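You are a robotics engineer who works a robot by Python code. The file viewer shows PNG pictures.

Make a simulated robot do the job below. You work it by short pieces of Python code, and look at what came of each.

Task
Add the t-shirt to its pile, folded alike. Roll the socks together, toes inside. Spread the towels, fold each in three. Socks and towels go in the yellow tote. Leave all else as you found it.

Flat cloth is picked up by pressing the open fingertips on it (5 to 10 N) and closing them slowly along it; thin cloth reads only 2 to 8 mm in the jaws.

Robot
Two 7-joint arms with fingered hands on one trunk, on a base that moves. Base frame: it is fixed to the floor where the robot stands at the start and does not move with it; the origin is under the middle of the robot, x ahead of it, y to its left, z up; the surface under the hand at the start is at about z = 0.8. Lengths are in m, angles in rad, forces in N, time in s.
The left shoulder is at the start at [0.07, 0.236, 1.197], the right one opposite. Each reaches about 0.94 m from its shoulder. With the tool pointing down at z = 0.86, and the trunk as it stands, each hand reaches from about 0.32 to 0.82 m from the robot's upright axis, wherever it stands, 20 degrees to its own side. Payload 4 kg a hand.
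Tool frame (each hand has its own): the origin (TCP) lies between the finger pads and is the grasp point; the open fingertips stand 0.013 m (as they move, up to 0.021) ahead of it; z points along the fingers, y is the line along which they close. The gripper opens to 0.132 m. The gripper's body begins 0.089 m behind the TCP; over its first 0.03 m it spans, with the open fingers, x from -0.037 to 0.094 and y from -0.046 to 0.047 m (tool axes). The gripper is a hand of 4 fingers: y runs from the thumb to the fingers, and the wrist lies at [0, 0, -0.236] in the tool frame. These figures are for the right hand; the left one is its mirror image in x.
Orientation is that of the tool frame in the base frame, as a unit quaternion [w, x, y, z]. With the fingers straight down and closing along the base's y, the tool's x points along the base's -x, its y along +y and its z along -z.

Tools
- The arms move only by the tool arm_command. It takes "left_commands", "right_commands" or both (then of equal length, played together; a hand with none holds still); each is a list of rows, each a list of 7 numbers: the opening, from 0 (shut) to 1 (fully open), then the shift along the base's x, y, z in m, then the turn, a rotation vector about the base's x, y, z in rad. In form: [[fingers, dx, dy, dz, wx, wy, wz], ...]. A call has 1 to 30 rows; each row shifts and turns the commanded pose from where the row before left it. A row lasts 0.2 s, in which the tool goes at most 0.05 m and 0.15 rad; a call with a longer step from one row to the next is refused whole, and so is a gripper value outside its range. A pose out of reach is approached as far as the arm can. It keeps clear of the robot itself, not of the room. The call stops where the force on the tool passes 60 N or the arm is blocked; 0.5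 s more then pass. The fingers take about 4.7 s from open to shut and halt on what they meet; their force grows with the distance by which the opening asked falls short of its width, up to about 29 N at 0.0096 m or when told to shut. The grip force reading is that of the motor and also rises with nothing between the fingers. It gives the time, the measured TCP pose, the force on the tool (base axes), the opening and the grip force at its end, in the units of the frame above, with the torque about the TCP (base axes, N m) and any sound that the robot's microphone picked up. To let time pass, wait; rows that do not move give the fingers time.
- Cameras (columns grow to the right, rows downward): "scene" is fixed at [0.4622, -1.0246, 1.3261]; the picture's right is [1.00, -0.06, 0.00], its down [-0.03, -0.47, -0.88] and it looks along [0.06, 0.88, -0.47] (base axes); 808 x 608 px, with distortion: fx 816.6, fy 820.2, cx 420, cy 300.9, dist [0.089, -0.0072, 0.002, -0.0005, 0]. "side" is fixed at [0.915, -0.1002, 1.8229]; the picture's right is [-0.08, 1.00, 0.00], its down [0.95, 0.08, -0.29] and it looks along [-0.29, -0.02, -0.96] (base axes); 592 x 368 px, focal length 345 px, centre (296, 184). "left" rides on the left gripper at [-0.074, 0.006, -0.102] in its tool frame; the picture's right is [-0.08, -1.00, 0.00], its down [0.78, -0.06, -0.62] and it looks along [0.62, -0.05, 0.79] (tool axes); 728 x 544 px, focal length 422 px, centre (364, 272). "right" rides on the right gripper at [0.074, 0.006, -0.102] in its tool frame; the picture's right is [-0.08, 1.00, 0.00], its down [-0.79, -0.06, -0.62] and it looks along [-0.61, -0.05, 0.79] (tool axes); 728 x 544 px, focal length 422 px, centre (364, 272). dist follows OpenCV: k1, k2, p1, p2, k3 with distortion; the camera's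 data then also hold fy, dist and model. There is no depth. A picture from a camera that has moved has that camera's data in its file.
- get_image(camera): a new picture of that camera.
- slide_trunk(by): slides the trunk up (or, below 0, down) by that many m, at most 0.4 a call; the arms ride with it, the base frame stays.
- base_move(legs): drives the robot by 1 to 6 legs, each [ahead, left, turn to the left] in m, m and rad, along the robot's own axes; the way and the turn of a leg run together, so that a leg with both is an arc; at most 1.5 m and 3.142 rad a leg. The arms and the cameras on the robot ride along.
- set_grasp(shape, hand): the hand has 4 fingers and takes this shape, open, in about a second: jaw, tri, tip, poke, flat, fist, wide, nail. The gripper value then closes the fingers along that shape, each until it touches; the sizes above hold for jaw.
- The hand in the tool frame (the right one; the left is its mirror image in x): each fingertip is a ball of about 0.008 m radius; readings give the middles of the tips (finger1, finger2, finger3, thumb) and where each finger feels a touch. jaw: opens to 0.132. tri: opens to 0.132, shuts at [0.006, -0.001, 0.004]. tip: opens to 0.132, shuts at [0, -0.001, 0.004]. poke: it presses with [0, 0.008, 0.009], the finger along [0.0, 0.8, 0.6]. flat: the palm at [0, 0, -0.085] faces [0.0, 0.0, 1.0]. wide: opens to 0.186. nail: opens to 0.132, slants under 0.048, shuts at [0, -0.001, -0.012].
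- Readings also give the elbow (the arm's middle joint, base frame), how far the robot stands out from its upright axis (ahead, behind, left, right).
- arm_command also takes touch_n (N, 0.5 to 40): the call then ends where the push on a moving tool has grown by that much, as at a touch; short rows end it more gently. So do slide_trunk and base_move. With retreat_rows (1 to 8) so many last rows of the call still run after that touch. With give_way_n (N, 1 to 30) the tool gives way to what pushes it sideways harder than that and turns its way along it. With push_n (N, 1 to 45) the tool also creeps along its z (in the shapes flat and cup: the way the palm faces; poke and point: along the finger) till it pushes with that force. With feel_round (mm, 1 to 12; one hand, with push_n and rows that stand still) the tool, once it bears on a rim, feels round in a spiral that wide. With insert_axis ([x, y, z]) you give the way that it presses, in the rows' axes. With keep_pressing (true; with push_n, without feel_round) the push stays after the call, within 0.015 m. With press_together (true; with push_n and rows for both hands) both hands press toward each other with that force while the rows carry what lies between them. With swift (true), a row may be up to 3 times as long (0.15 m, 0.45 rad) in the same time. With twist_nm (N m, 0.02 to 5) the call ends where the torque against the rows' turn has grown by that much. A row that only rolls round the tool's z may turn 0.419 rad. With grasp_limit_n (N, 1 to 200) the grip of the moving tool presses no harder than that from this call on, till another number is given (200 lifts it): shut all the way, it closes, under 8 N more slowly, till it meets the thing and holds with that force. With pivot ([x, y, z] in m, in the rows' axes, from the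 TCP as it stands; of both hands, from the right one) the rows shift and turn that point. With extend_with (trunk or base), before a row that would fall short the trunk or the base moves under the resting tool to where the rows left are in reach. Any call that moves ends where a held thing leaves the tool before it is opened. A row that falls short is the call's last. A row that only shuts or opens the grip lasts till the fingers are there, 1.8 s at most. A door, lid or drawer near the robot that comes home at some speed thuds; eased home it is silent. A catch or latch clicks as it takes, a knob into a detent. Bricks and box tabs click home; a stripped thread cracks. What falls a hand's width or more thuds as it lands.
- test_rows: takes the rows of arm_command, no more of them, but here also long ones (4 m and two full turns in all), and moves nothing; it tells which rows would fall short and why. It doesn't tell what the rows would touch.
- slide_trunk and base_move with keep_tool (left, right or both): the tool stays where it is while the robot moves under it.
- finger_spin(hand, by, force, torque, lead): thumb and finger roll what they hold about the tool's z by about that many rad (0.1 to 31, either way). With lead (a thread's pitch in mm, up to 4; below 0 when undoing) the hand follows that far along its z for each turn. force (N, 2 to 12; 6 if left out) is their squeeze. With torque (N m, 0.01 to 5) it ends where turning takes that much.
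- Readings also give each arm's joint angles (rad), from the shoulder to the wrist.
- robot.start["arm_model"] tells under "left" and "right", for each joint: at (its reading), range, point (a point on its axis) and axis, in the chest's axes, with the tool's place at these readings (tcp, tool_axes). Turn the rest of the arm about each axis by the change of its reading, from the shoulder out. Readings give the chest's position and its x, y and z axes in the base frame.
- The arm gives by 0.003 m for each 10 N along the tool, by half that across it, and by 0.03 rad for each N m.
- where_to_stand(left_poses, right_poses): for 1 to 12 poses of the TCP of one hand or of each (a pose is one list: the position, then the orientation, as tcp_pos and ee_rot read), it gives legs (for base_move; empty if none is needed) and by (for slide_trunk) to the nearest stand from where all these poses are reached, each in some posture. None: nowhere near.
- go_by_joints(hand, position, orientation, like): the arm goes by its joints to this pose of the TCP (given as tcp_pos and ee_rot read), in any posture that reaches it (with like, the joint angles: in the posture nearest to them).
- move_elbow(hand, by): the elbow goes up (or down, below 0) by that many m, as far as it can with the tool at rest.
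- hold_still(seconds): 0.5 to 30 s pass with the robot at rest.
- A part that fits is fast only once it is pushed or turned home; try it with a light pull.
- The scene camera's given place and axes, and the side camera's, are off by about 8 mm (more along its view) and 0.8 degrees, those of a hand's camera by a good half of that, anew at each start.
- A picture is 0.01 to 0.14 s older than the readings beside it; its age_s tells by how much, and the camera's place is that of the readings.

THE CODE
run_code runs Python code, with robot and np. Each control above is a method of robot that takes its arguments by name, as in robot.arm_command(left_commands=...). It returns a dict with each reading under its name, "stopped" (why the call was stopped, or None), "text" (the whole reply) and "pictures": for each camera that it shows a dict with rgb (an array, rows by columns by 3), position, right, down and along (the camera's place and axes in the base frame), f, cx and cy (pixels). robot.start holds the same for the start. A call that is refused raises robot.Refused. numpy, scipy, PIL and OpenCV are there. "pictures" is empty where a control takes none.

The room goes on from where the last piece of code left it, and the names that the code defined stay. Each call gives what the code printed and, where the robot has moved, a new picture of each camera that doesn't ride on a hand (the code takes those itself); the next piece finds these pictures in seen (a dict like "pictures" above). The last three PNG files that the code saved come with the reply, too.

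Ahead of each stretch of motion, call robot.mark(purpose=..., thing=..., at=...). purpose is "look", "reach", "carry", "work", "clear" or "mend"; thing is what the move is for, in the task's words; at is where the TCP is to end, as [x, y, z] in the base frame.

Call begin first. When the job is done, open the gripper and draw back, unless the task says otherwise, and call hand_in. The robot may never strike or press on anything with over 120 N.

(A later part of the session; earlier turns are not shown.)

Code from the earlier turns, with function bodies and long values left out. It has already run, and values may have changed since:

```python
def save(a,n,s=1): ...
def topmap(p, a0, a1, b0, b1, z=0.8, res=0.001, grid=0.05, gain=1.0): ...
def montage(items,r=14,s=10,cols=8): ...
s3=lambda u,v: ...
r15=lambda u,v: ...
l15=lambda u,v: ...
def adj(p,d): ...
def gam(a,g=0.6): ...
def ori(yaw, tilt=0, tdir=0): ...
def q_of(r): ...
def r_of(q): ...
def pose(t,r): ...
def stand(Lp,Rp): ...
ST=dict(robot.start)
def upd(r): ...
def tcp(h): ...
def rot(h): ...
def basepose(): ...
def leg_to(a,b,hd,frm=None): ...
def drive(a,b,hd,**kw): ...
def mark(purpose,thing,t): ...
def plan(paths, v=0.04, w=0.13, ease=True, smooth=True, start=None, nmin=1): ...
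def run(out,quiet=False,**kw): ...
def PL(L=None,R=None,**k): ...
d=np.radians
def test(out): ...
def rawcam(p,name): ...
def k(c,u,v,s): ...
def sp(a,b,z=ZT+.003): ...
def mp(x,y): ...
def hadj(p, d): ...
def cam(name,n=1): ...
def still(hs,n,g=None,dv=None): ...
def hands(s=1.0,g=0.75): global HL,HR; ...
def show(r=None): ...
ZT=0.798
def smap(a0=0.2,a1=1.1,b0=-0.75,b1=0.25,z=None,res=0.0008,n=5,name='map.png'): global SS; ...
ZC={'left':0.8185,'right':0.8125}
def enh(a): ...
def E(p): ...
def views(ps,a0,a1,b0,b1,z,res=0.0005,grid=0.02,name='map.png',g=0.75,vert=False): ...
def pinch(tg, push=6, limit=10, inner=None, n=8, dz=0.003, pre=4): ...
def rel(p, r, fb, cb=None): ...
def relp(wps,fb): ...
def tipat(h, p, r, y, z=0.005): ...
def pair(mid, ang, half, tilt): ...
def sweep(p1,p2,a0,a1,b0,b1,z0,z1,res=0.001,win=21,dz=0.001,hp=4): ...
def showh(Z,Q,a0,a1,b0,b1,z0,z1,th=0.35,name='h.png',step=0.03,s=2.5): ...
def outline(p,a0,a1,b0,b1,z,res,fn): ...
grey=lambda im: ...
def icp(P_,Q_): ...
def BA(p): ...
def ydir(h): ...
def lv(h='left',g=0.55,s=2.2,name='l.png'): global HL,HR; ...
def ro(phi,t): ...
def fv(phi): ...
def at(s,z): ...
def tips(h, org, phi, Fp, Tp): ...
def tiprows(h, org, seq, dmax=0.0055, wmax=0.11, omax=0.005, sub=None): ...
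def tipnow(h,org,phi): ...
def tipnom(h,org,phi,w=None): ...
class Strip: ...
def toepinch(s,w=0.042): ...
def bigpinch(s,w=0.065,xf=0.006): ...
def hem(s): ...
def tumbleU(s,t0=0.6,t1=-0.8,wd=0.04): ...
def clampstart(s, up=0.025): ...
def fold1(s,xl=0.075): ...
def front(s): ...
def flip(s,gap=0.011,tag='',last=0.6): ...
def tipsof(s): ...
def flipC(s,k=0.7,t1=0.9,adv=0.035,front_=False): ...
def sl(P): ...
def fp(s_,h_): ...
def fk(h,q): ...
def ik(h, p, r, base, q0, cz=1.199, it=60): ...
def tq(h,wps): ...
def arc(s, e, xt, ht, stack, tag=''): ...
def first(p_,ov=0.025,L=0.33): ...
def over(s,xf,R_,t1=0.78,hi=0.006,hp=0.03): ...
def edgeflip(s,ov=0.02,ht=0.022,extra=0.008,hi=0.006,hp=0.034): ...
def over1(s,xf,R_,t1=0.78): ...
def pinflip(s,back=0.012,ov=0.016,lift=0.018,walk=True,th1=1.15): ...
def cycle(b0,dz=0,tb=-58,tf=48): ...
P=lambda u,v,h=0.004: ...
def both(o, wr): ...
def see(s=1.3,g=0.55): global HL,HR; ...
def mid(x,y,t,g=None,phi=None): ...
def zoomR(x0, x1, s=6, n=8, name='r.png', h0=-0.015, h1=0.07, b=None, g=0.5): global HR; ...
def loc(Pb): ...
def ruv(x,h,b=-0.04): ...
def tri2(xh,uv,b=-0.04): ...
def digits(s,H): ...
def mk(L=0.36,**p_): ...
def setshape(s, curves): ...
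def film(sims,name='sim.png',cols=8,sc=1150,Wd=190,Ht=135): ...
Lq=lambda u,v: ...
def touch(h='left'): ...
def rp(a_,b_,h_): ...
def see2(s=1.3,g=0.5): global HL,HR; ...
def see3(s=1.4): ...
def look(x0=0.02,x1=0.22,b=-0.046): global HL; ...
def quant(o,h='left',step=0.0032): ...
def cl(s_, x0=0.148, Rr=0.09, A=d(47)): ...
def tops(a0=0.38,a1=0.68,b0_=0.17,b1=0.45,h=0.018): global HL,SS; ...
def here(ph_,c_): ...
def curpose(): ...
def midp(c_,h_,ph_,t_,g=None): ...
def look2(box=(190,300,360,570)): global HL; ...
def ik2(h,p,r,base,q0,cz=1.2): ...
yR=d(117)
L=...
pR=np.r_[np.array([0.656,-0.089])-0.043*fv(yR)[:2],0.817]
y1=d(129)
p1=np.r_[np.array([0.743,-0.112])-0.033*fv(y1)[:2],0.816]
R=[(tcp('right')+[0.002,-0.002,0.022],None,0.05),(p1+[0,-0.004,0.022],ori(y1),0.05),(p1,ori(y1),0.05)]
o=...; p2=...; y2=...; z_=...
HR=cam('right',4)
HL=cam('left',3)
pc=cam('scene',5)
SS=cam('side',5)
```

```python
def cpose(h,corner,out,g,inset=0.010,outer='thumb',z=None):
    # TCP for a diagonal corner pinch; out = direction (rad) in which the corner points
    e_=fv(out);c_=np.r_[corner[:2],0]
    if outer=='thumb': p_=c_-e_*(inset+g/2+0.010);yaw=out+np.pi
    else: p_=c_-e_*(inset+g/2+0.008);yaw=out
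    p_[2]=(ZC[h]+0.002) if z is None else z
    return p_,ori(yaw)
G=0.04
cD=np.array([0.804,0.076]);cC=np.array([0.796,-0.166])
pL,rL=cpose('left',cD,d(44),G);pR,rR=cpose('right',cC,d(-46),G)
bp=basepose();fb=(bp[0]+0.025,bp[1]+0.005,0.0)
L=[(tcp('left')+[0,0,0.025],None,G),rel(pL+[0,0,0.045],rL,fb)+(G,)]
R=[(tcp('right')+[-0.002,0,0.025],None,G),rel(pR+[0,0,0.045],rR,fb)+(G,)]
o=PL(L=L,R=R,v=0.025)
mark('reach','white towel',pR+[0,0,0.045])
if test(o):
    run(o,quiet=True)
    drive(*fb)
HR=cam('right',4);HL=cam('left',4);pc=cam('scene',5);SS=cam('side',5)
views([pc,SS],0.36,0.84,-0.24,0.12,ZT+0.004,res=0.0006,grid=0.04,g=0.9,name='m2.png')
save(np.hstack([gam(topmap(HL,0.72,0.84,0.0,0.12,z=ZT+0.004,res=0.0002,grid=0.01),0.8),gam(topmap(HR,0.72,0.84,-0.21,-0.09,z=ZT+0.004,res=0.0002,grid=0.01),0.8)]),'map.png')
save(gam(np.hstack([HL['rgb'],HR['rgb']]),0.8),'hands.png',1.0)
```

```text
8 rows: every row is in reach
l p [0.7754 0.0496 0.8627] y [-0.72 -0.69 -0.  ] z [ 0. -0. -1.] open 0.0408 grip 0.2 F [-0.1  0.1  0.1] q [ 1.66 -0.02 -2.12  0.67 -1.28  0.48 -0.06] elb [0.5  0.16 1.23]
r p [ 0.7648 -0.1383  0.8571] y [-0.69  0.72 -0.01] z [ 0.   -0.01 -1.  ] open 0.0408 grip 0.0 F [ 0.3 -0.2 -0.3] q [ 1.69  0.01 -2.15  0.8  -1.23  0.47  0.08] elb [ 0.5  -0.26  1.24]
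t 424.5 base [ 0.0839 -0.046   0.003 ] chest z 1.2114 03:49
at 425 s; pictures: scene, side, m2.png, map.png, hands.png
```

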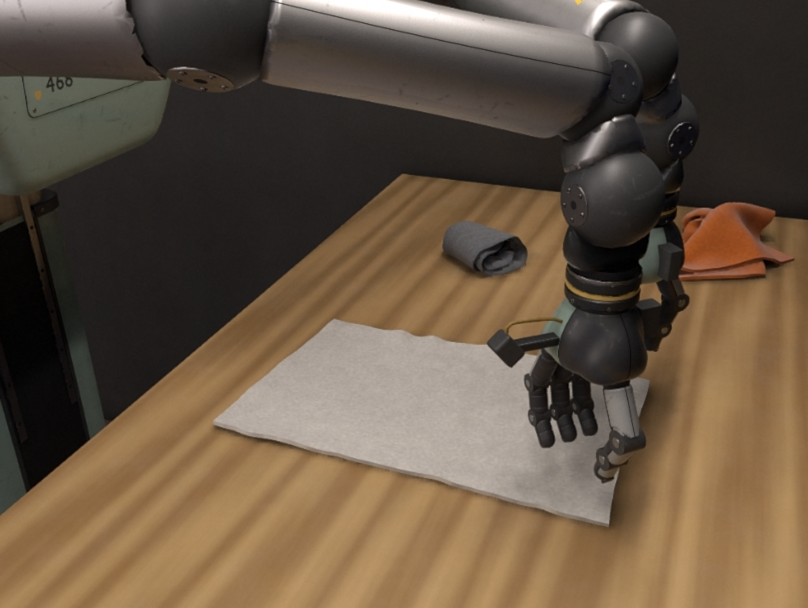

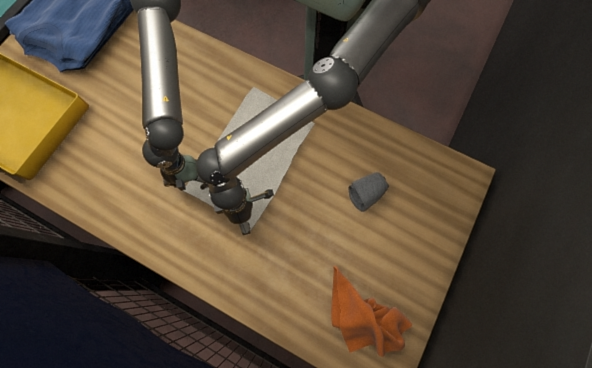

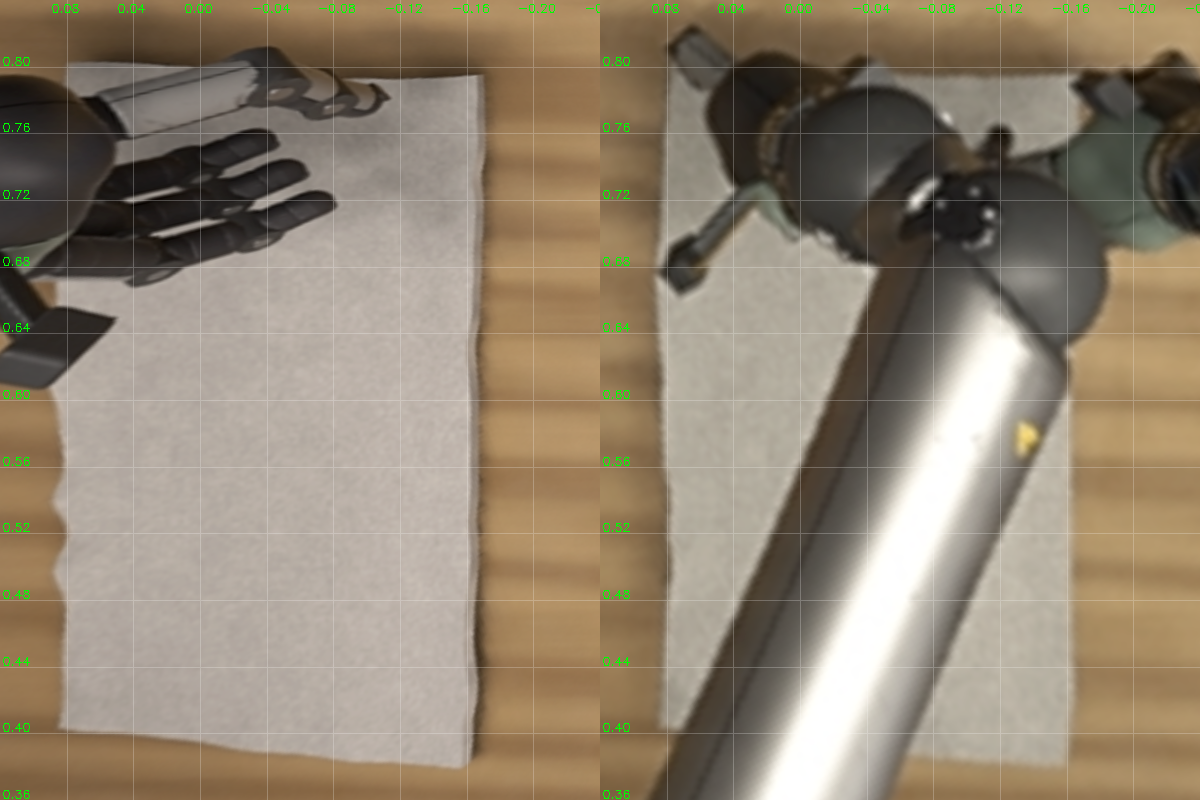

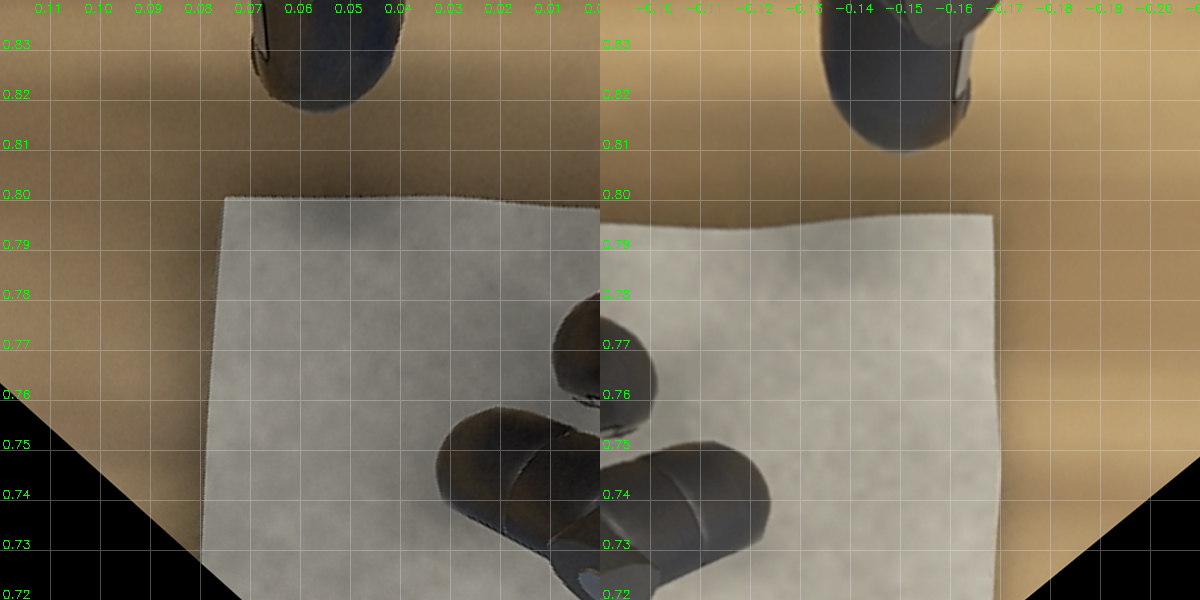

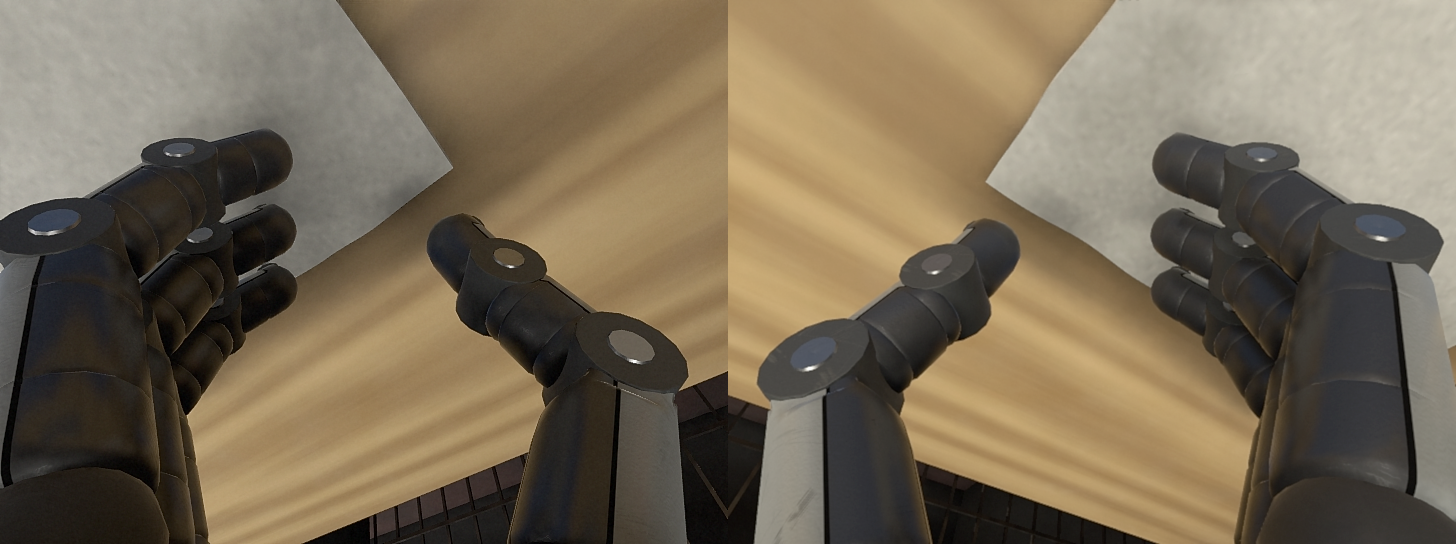

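```python
cD=np.array([0.8005,0.075]);cC=np.array([0.797,-0.1685])
pL,rL=cpose('left',cD,d(45),G);pR,rR=cpose('right',cC,d(-45),G)
mark('reach','white towel',pR)
r=pinch({'left':(pL[0],pL[1],0.8195,rL),'right':(pR[0],pR[1],0.8155,rR)},push=6,limit=11,inner={'left':1,'right':1},n=7)
hands(1.0,0.8)
pc=cam('scene',5);save(gam(pc['rgb'][330:560,450:720],0.8),'sc.png',4)
```

```text
l p [0.7723 0.0461 0.818 ] y [-0.71 -0.71  0.  ] z [ 0. -0. -1.] open 0.0408 grip 0.1 F [ 0.1 -0.8  6.3] q [ 1.57 -0.06 -2.15  0.58 -1.22  0.48 -0.06] elb [0.5  0.14 1.2 ]
r p [ 0.7689 -0.1404  0.8142] y [-0.71  0.71  0.  ] z [ 0.    0.01 -1.  ] open 0.0408 grip 0.1 F [0.  0.2 4.8] q [ 1.6  -0.02 -2.19  0.69 -1.16  0.49  0.02] elb [ 0.5  -0.25  1.21]
t 426.9 base [ 0.0839 -0.046   0.003 ] chest z 1.2114 03:50
l p [0.7599 0.035  0.8162] y [-0.71 -0.71  0.  ] z [ 0. -0. -1.] open 0.0146 grip 10.9 F [ 0.5 -1.2  5.3] q [ 1.58 -0.02 -2.09  0.7  -1.23  0.39 -0.  ] elb [0.5  0.16 1.2 ]
r p [ 0.7566 -0.128   0.8118] y [-0.71  0.71  0.  ] z [ 0.    0.01 -1.  ] open 0.0143 grip 11.1 F [-0.8  0.5  5.5] q [ 1.61 -0.   -2.15  0.78 -1.16  0.43  0.07] elb [ 0.5  -0.25  1.21]
t 428.8 base [ 0.0839 -0.046   0.003 ] chest z 1.2114 03:50
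[[-0.0228, 0.0111, 0.003], [-0.0002, 0.0123, 0.0026], [0.0231, 0.0113, 0.0032], [0.0, -0.0106, 0.0015]]
[[0.0231, 0.0118, 0.0033], [0.0, 0.0113, 0.0033], [-0.0229, 0.0106, 0.0031], [-0.0004, -0.0082, -0.0006]]
at 429 s; pictures: scene, side, hands.png, sc.png
```

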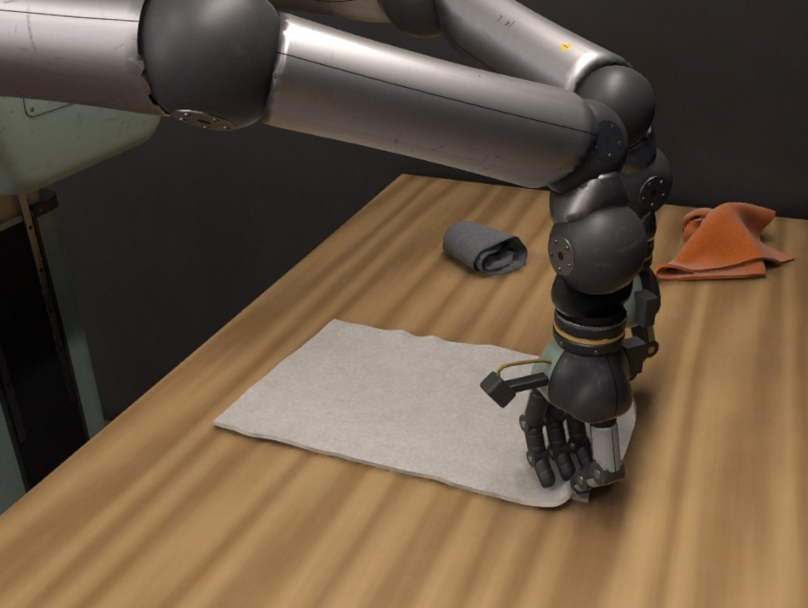

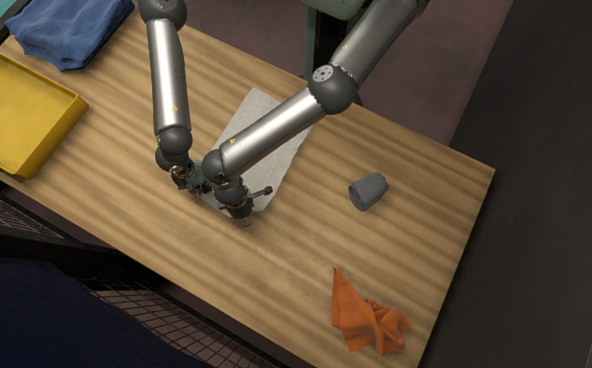

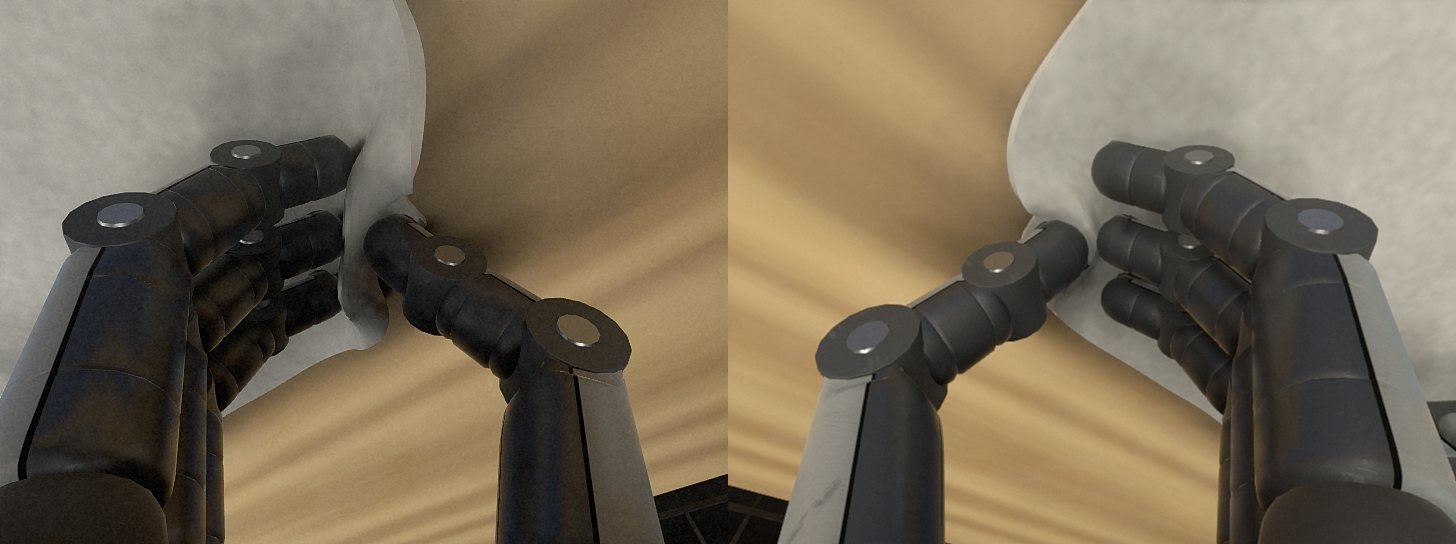

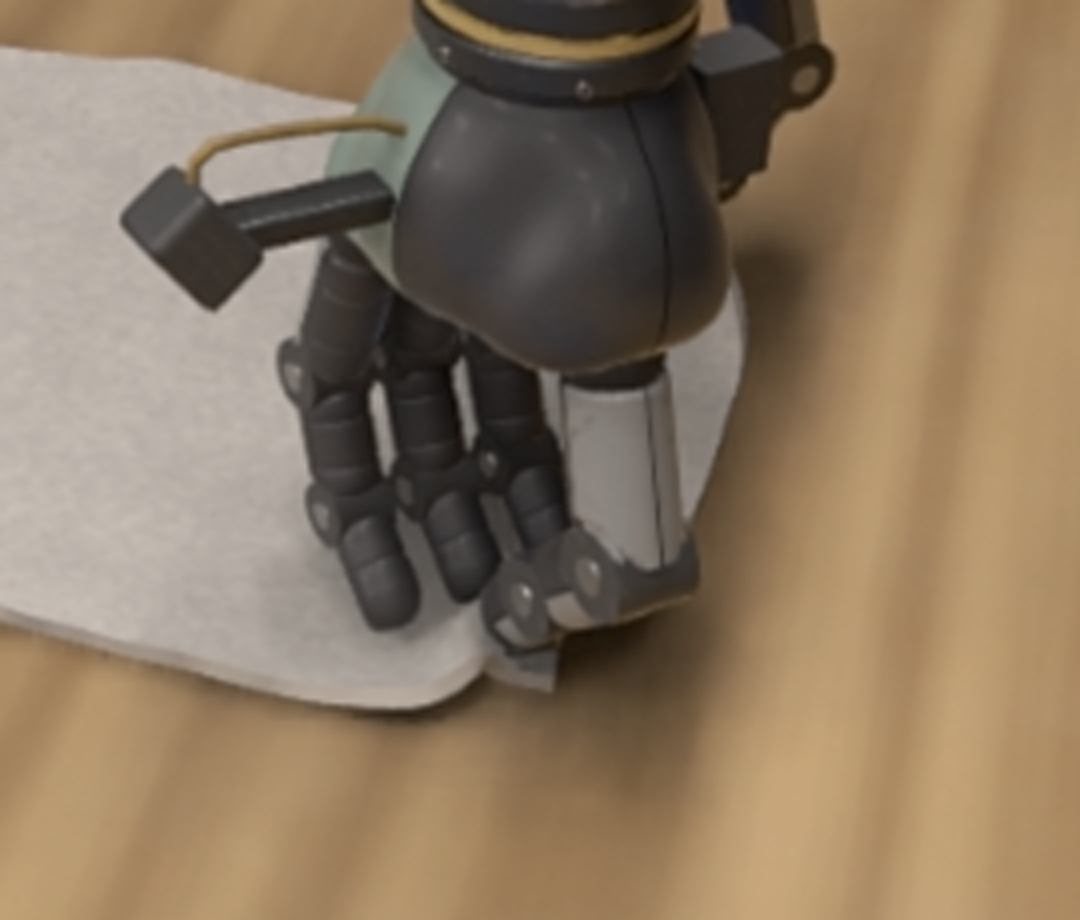

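```python
HR0=cam('right',3)
pL0=tcp('left').copy();pR0=tcp('right').copy()
o=PL(L=[(pL0+[-0.005,0,0.022],None)],R=[(pR0+[-0.005,0,0.022],None)],v=0.008)
mark('work','white towel',pR0+[-0.005,0,0.022])
run(o)
HR=cam('right',3);HL=cam('left',3)
save(gam(np.hstack([HR0['rgb'][80:420,220:520],HR['rgb'][80:420,220:520],HL['rgb'][80:420,220:520]]),0.7),'hands.png',1.8)
pc=cam('scene',5);save(gam(pc['rgb'][330:560,450:720],0.8),'sc.png',4)
print(ST['left_fingertips'],ST['right_fingertips'])
```

```text
STOPPED: stopped in row 4 (right hand): the held thing left the tool; the commanded pose is now the measured one
  > stopped in row 4 (right hand): the held thing left the tool; the commanded pose is now the measured one
l p [0.7543 0.0351 0.8356] y [-0.71 -0.71 -0.  ] z [ 0. -0. -1.] open 0.0086 grip 11.0 F [ 0.2 -0.2 -0.3] q [ 1.63  0.03 -2.04  0.8  -1.26  0.36  0.03] elb [0.5  0.17 1.22]
r p [ 0.7518 -0.1284  0.8313] y [-0.71  0.71 -0.  ] z [ 0.  0. -1.] open 0.0000 grip 5.5 F [ 0.5 -0.3 -0.3] q [ 1.65  0.04 -2.11  0.87 -1.19  0.4   0.1 ] elb [ 0.5  -0.27  1.22]
t 430.5 base [ 0.0839 -0.0461  0.003 ] chest z 1.2115 03:50
[[-0.0229, 0.0078, 0.0035], [-0.0001, 0.012, 0.0049], [0.023, 0.0073, 0.0039], [0.0, -0.009, 0.0015]] [[0.0227, 0.0063, 0.0052], [0.0003, 0.0088, 0.0061], [-0.0233, 0.0053, 0.0052], [-0.0011, -0.0061, 0.0027]]
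at 430 s; pictures: scene, side, hands.png, sc.png
```

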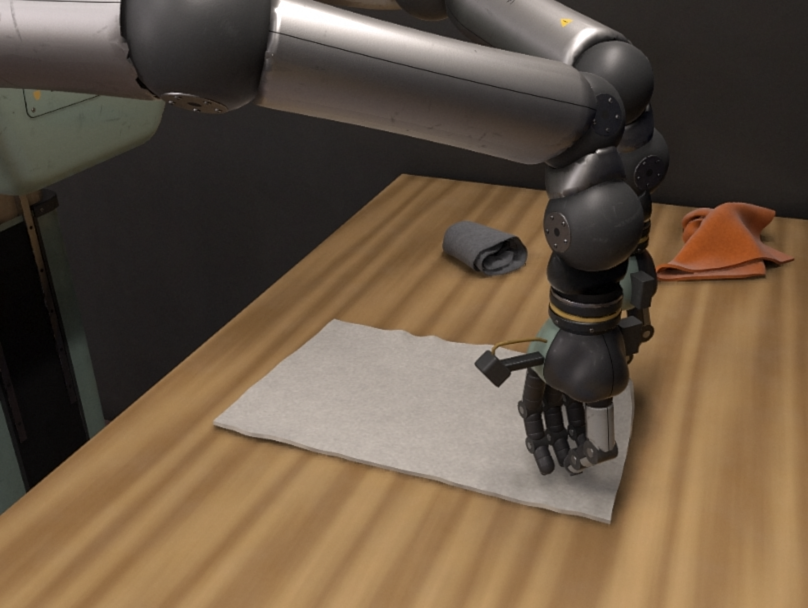

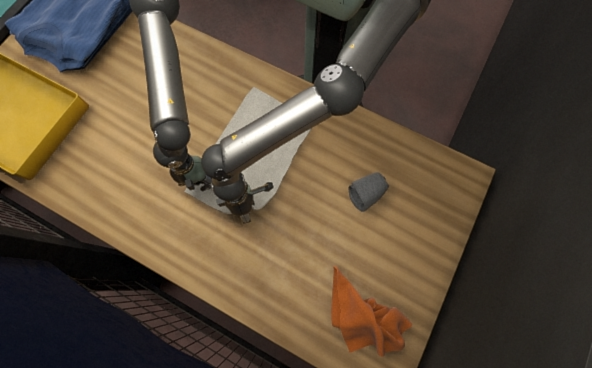

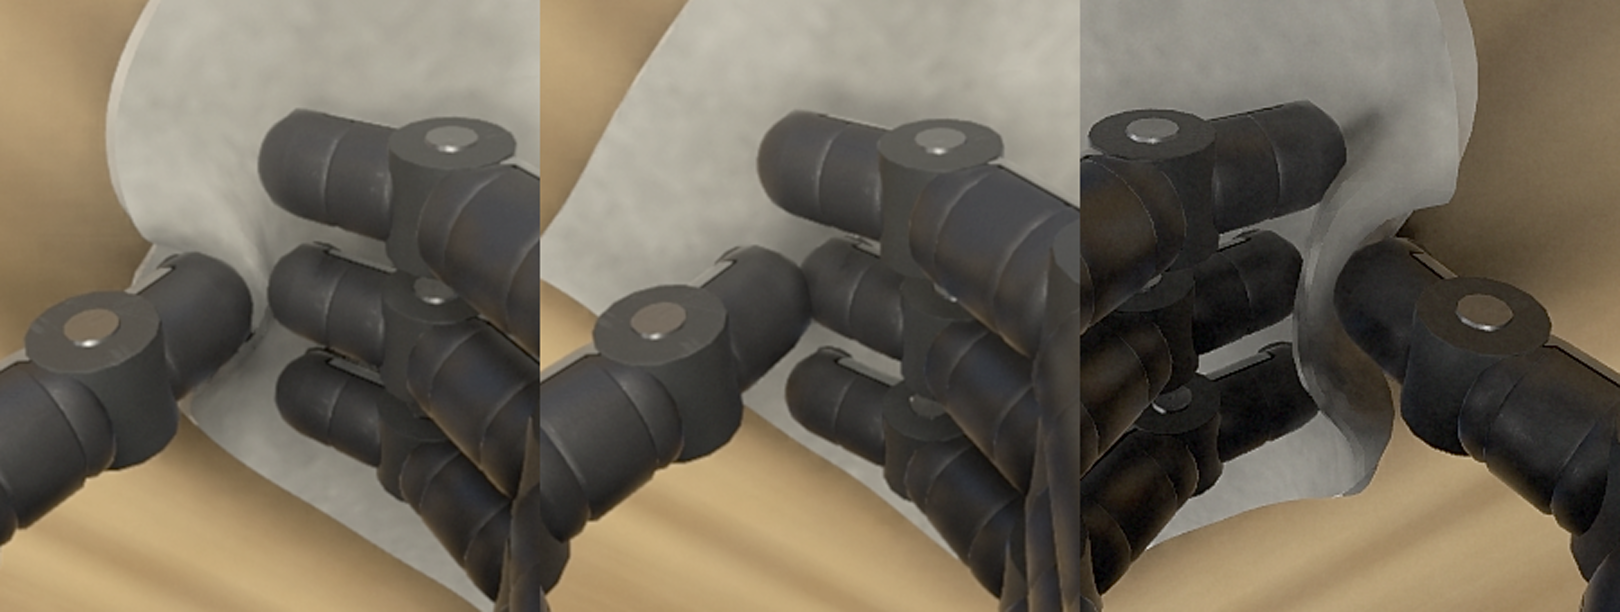

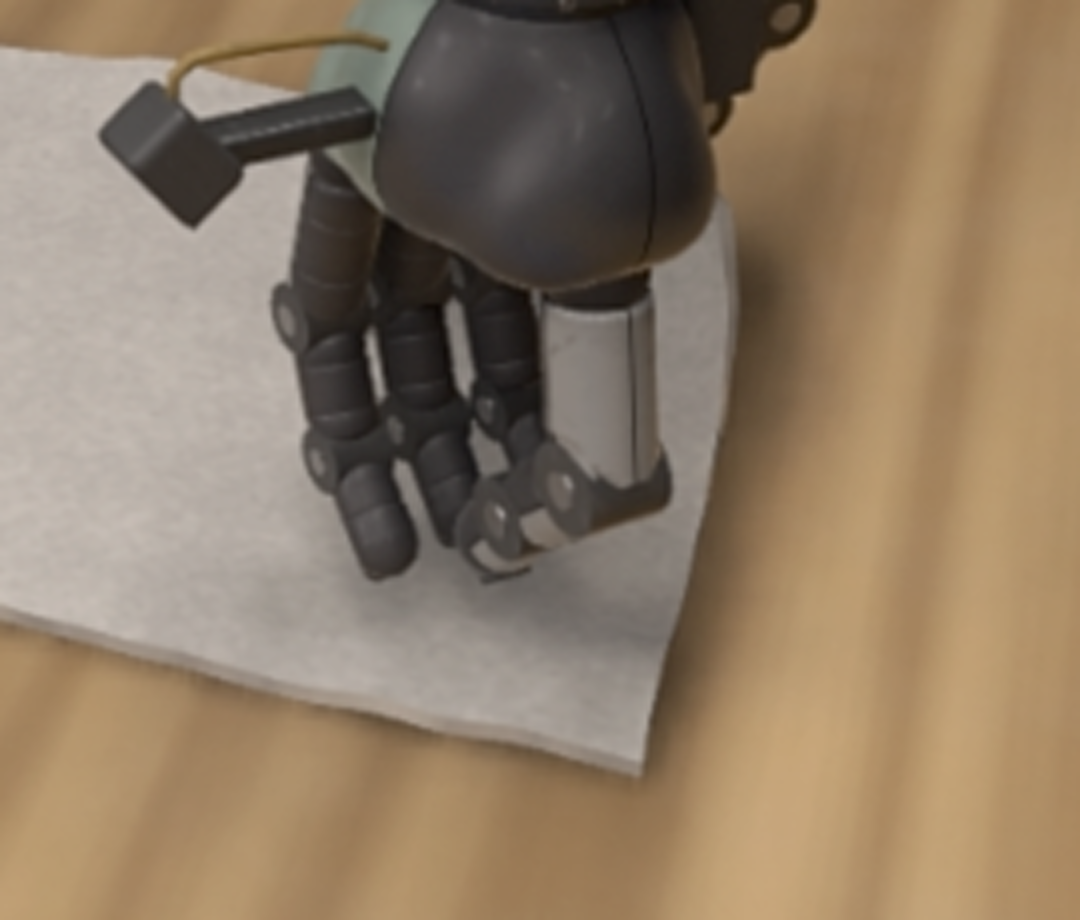

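```python
GR=0.054
save(gam(topmap(HR,0.72,0.84,-0.21,-0.09,z=ZT+0.004,res=0.0002,grid=0.01),0.8),'map.png')
pR,rR=cpose('right',cC,d(-38),GR,inset=0.011)
mark('mend','white towel',pR)
o=PL(R=[(pR+[0,0,0.012],rR,GR)],v=0.01,nmin=8)
run(o,quiet=True)
print(ST['right_opening'])
HR=cam('right',3)
save(gam(topmap(HR,0.72,0.84,-0.21,-0.09,z=ZT+0.004,res=0.0002,grid=0.01),0.8),'m2.png')
```

```text
0.0533
at 433 s; pictures: scene, side, map.png, m2.png
```

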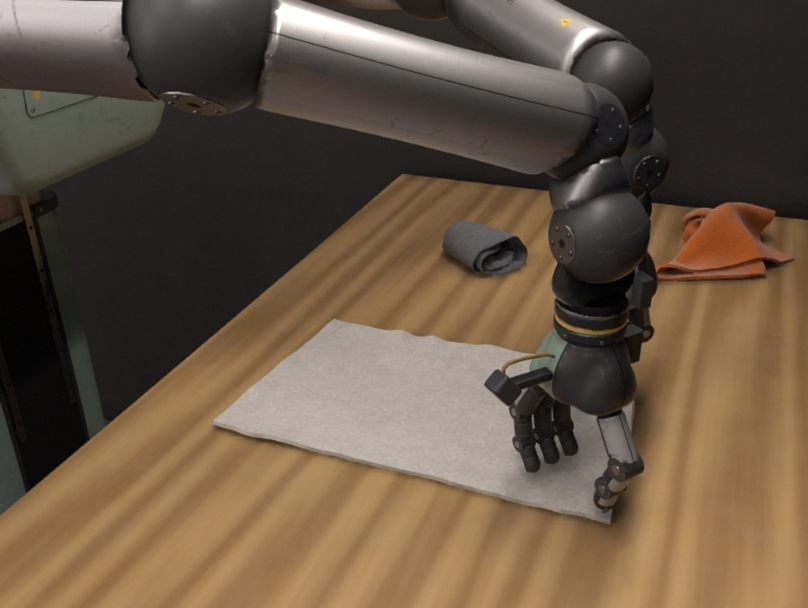

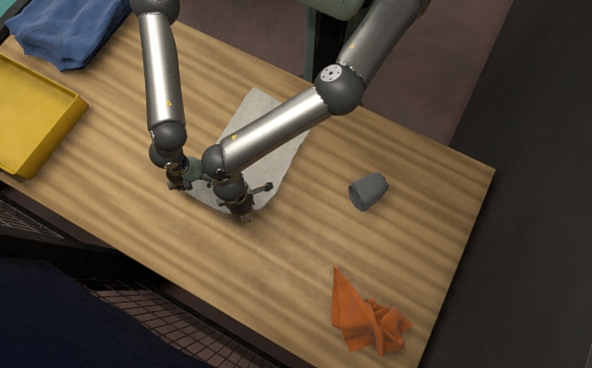

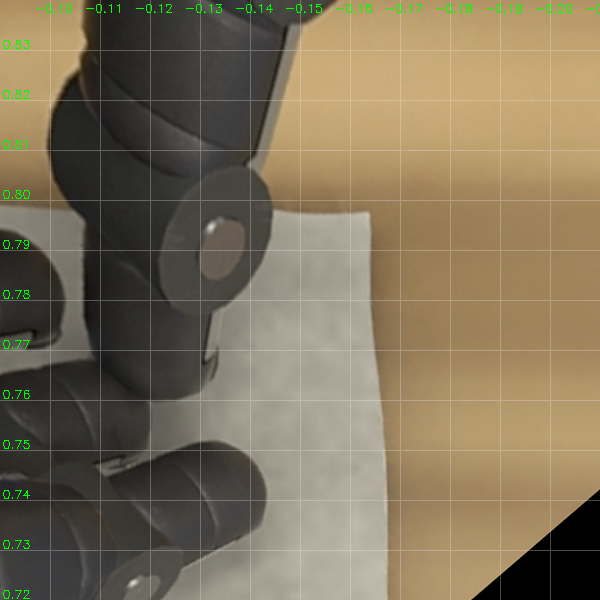

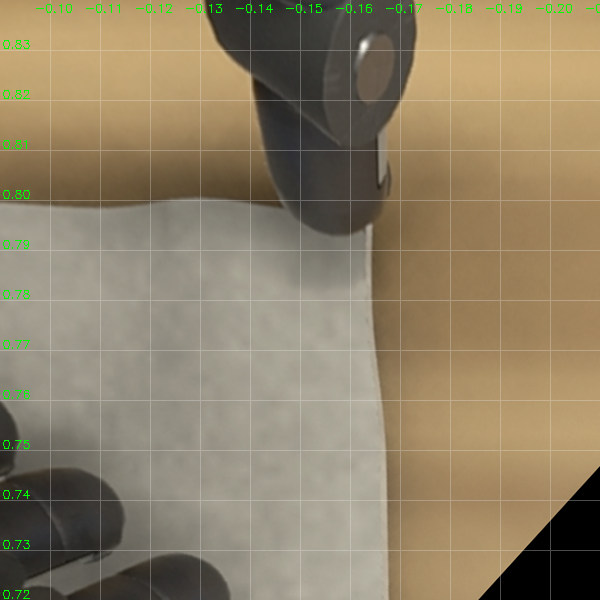

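```python
cC=np.array([0.7975,-0.164])
pR,rR=cpose('right',cC,d(-38),GR,inset=0.0125)
r=pinch({'right':(pR[0],pR[1],0.8155,rR)},push=5.5,limit=11,inner={'right':1},n=9,pre=3)
HR=cam('right',3);HL=cam('left',3)
save(gam(np.hstack([HR['rgb'][40:460,180:560],HL['rgb'][40:460,180:560]]),0.7),'hands.png',1.8)
pc=cam('scene',5);save(gam(pc['rgb'][330:560,450:720],0.8),'sc.png',4)
```

```text
l p [0.7538 0.0352 0.8358] y [-0.71 -0.71 -0.  ] z [ 0. -0. -1.] open 0.0086 grip 11.0 F [ 0.1 -0.2 -0.3] q [ 1.63  0.02 -2.04  0.8  -1.26  0.36  0.03] elb [0.5  0.17 1.22]
r p [ 0.7583 -0.1332  0.8141] y [-0.79  0.62  0.  ] z [-0. -0. -1.] open 0.0536 grip 0.1 F [ 0.3 -0.3  5.1] q [ 1.62 -0.01 -2.18  0.77 -1.16  0.46 -0.05] elb [ 0.5  -0.25  1.21]
t 434.5 base [ 0.0839 -0.046   0.003 ] chest z 1.2118 03:51
l p [0.754  0.0352 0.8355] y [-0.71 -0.71 -0.  ] z [ 0. -0. -1.] open 0.0086 grip 11.1 F [ 0.3 -0.3 -0.3] q [ 1.63  0.02 -2.04  0.8  -1.26  0.36  0.03] elb [0.5  0.17 1.22]
r p [ 0.7405 -0.1191  0.8112] y [-0.79  0.62  0.  ] z [-0. -0. -1.] open 0.0164 grip 10.9 F [0.7 0.2 3.6] q [ 1.63  0.03 -2.12  0.9  -1.16  0.38  0.02] elb [ 0.5  -0.27  1.22]
t 436.8 base [ 0.0839 -0.046   0.003 ] chest z 1.2116 03:51
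[[0.0226, 0.0117, 0.0035], [0.0002, 0.0117, 0.0029], [-0.0227, 0.0117, 0.0036], [0.0001, -0.0104, 0.0008]]
at 437 s; pictures: scene, side, hands.png, sc.png
```

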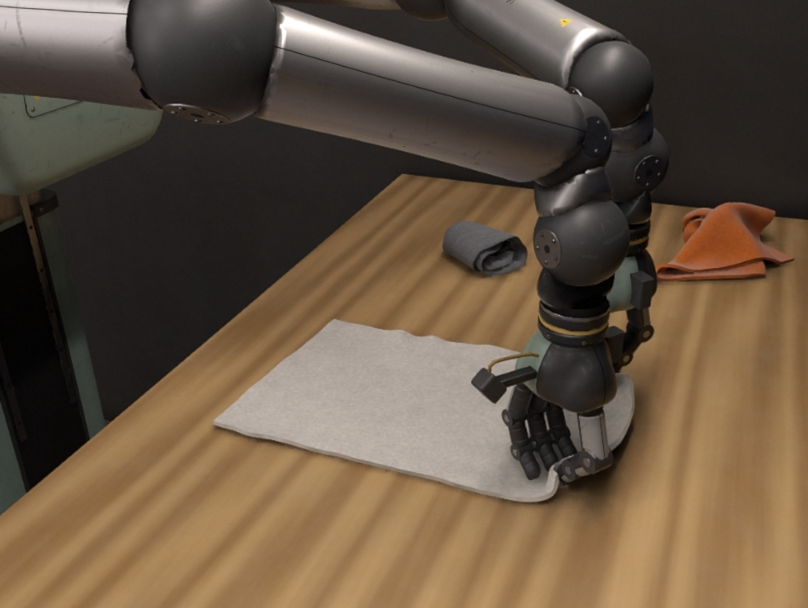

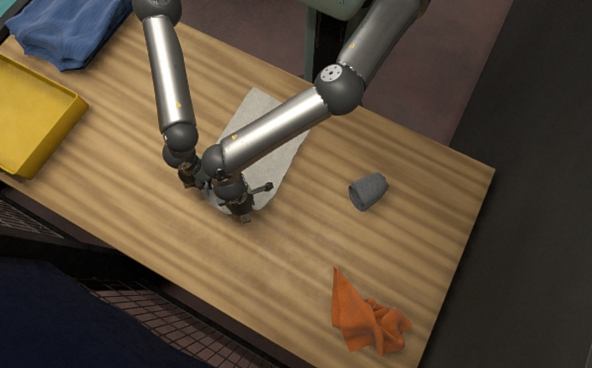

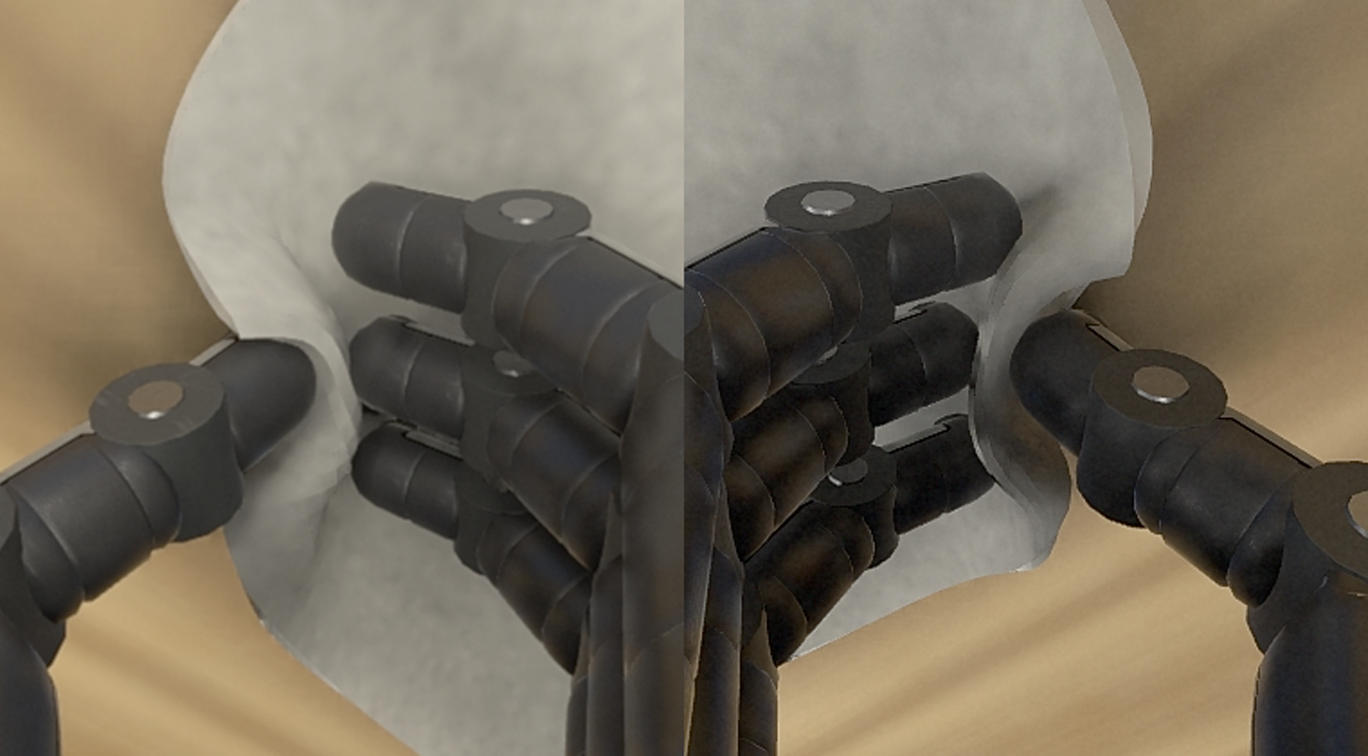

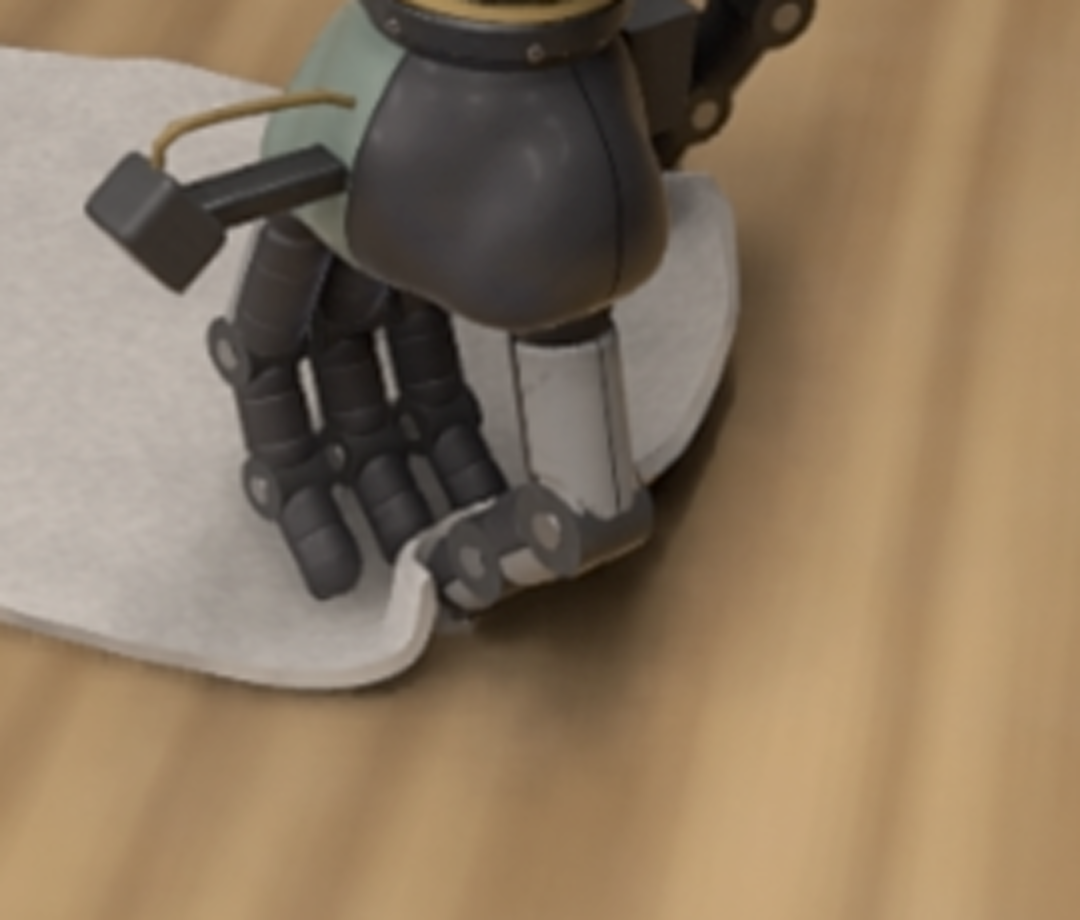

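```python
ZH={'left':0.8185-0.012,'right':0.8135-0.012}
def foldpath(h,a0,a1,b0,b1,y0,y1,H,hend=0.025,h0=None):
    wp=[]
    for f_,hh,yy in ((0.17,0.62,0.08),(0.43,1.0,0.40),(0.70,0.88,0.76),(0.90,None,0.96),(1.0,0,1.0)):
        hgt=hend if hh==0 else (hend+0.35*(H-hend) if hh is None else 0.008+(H-0.008)*hh)
        wp.append(((a0+(a1-a0)*f_,b0+(b1-b0)*f_,ZH[h]+hgt),ori(d(y0+(y1-y0)*yy))))
    return wp
L=foldpath('left',0.760,0.597,0.035,0.040,225,135,0.072)
R=foldpath('right',0.7405,0.605,-0.119,-0.117,142,218,0.062)
o=PL(L=L,R=R,v=0.014,w=0.12)
mark('work','white towel',R[-1][0])
if test(o):
    N=len(o['left']);n1=int(N*0.55)
    r=run({h:o[h][:n1] for h in o})
    p1_=cam('scene',3)
    if not r.get('stopped'): r=run({h:o[h][n1:] for h in o})
    pc=cam('scene',5);save(gam(np.hstack([p1_['rgb'][280:540,330:680],pc['rgb'][280:540,280:630]]),0.8),'sc.png',2.4)
    hands(1.0,0.8)
```

```text
18 rows: every row is in reach
l p [0.6809 0.0368 0.8783] y [-1.   -0.03  0.  ] z [-0.  0. -1.] open 0.0078 grip 10.9 F [ 0.3 -0.3 -0.3] q [ 1.79  0.23 -2.01  1.36 -1.23  0.29 -0.41] elb [0.49 0.24 1.27]
r p [ 0.6735 -0.1187  0.8612] y [-1.    0.02  0.  ] z [-0. -0. -1.] open 0.0062 grip 11.0 F [ 0.7 -0.4 -0.6] q [ 1.81  0.2  -2.1   1.4  -1.14  0.31 -0.34] elb [ 0.49 -0.32  1.28]
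t 439.9 base [ 0.0839 -0.046   0.003 ] chest z 1.2116 03:52
l p [0.5974 0.0392 0.8324] y [-0.71  0.7   0.  ] z [-0. -0. -1.] open 0.0078 grip 10.6 F [ 0.2 -0.5 -0.1] q [ 1.82  0.31 -2.13  1.73 -1.06  0.16 -0.96] elb [0.49 0.27 1.28]
r p [ 0.6042 -0.1171  0.8246] y [-0.79 -0.61  0.01] z [-0.01 -0.   -1.  ] open 0.0034 grip 11.1 F [ 1.1 -0.2 -0.3] q [ 1.84  0.23 -2.2   1.68 -0.99  0.21 -0.8 ] elb [ 0.49 -0.34  1.29]
t 442.2 base [ 0.0839 -0.046   0.003 ] chest z 1.2107 03:52
at 443 s; pictures: scene, side, sc.png, hands.png
```

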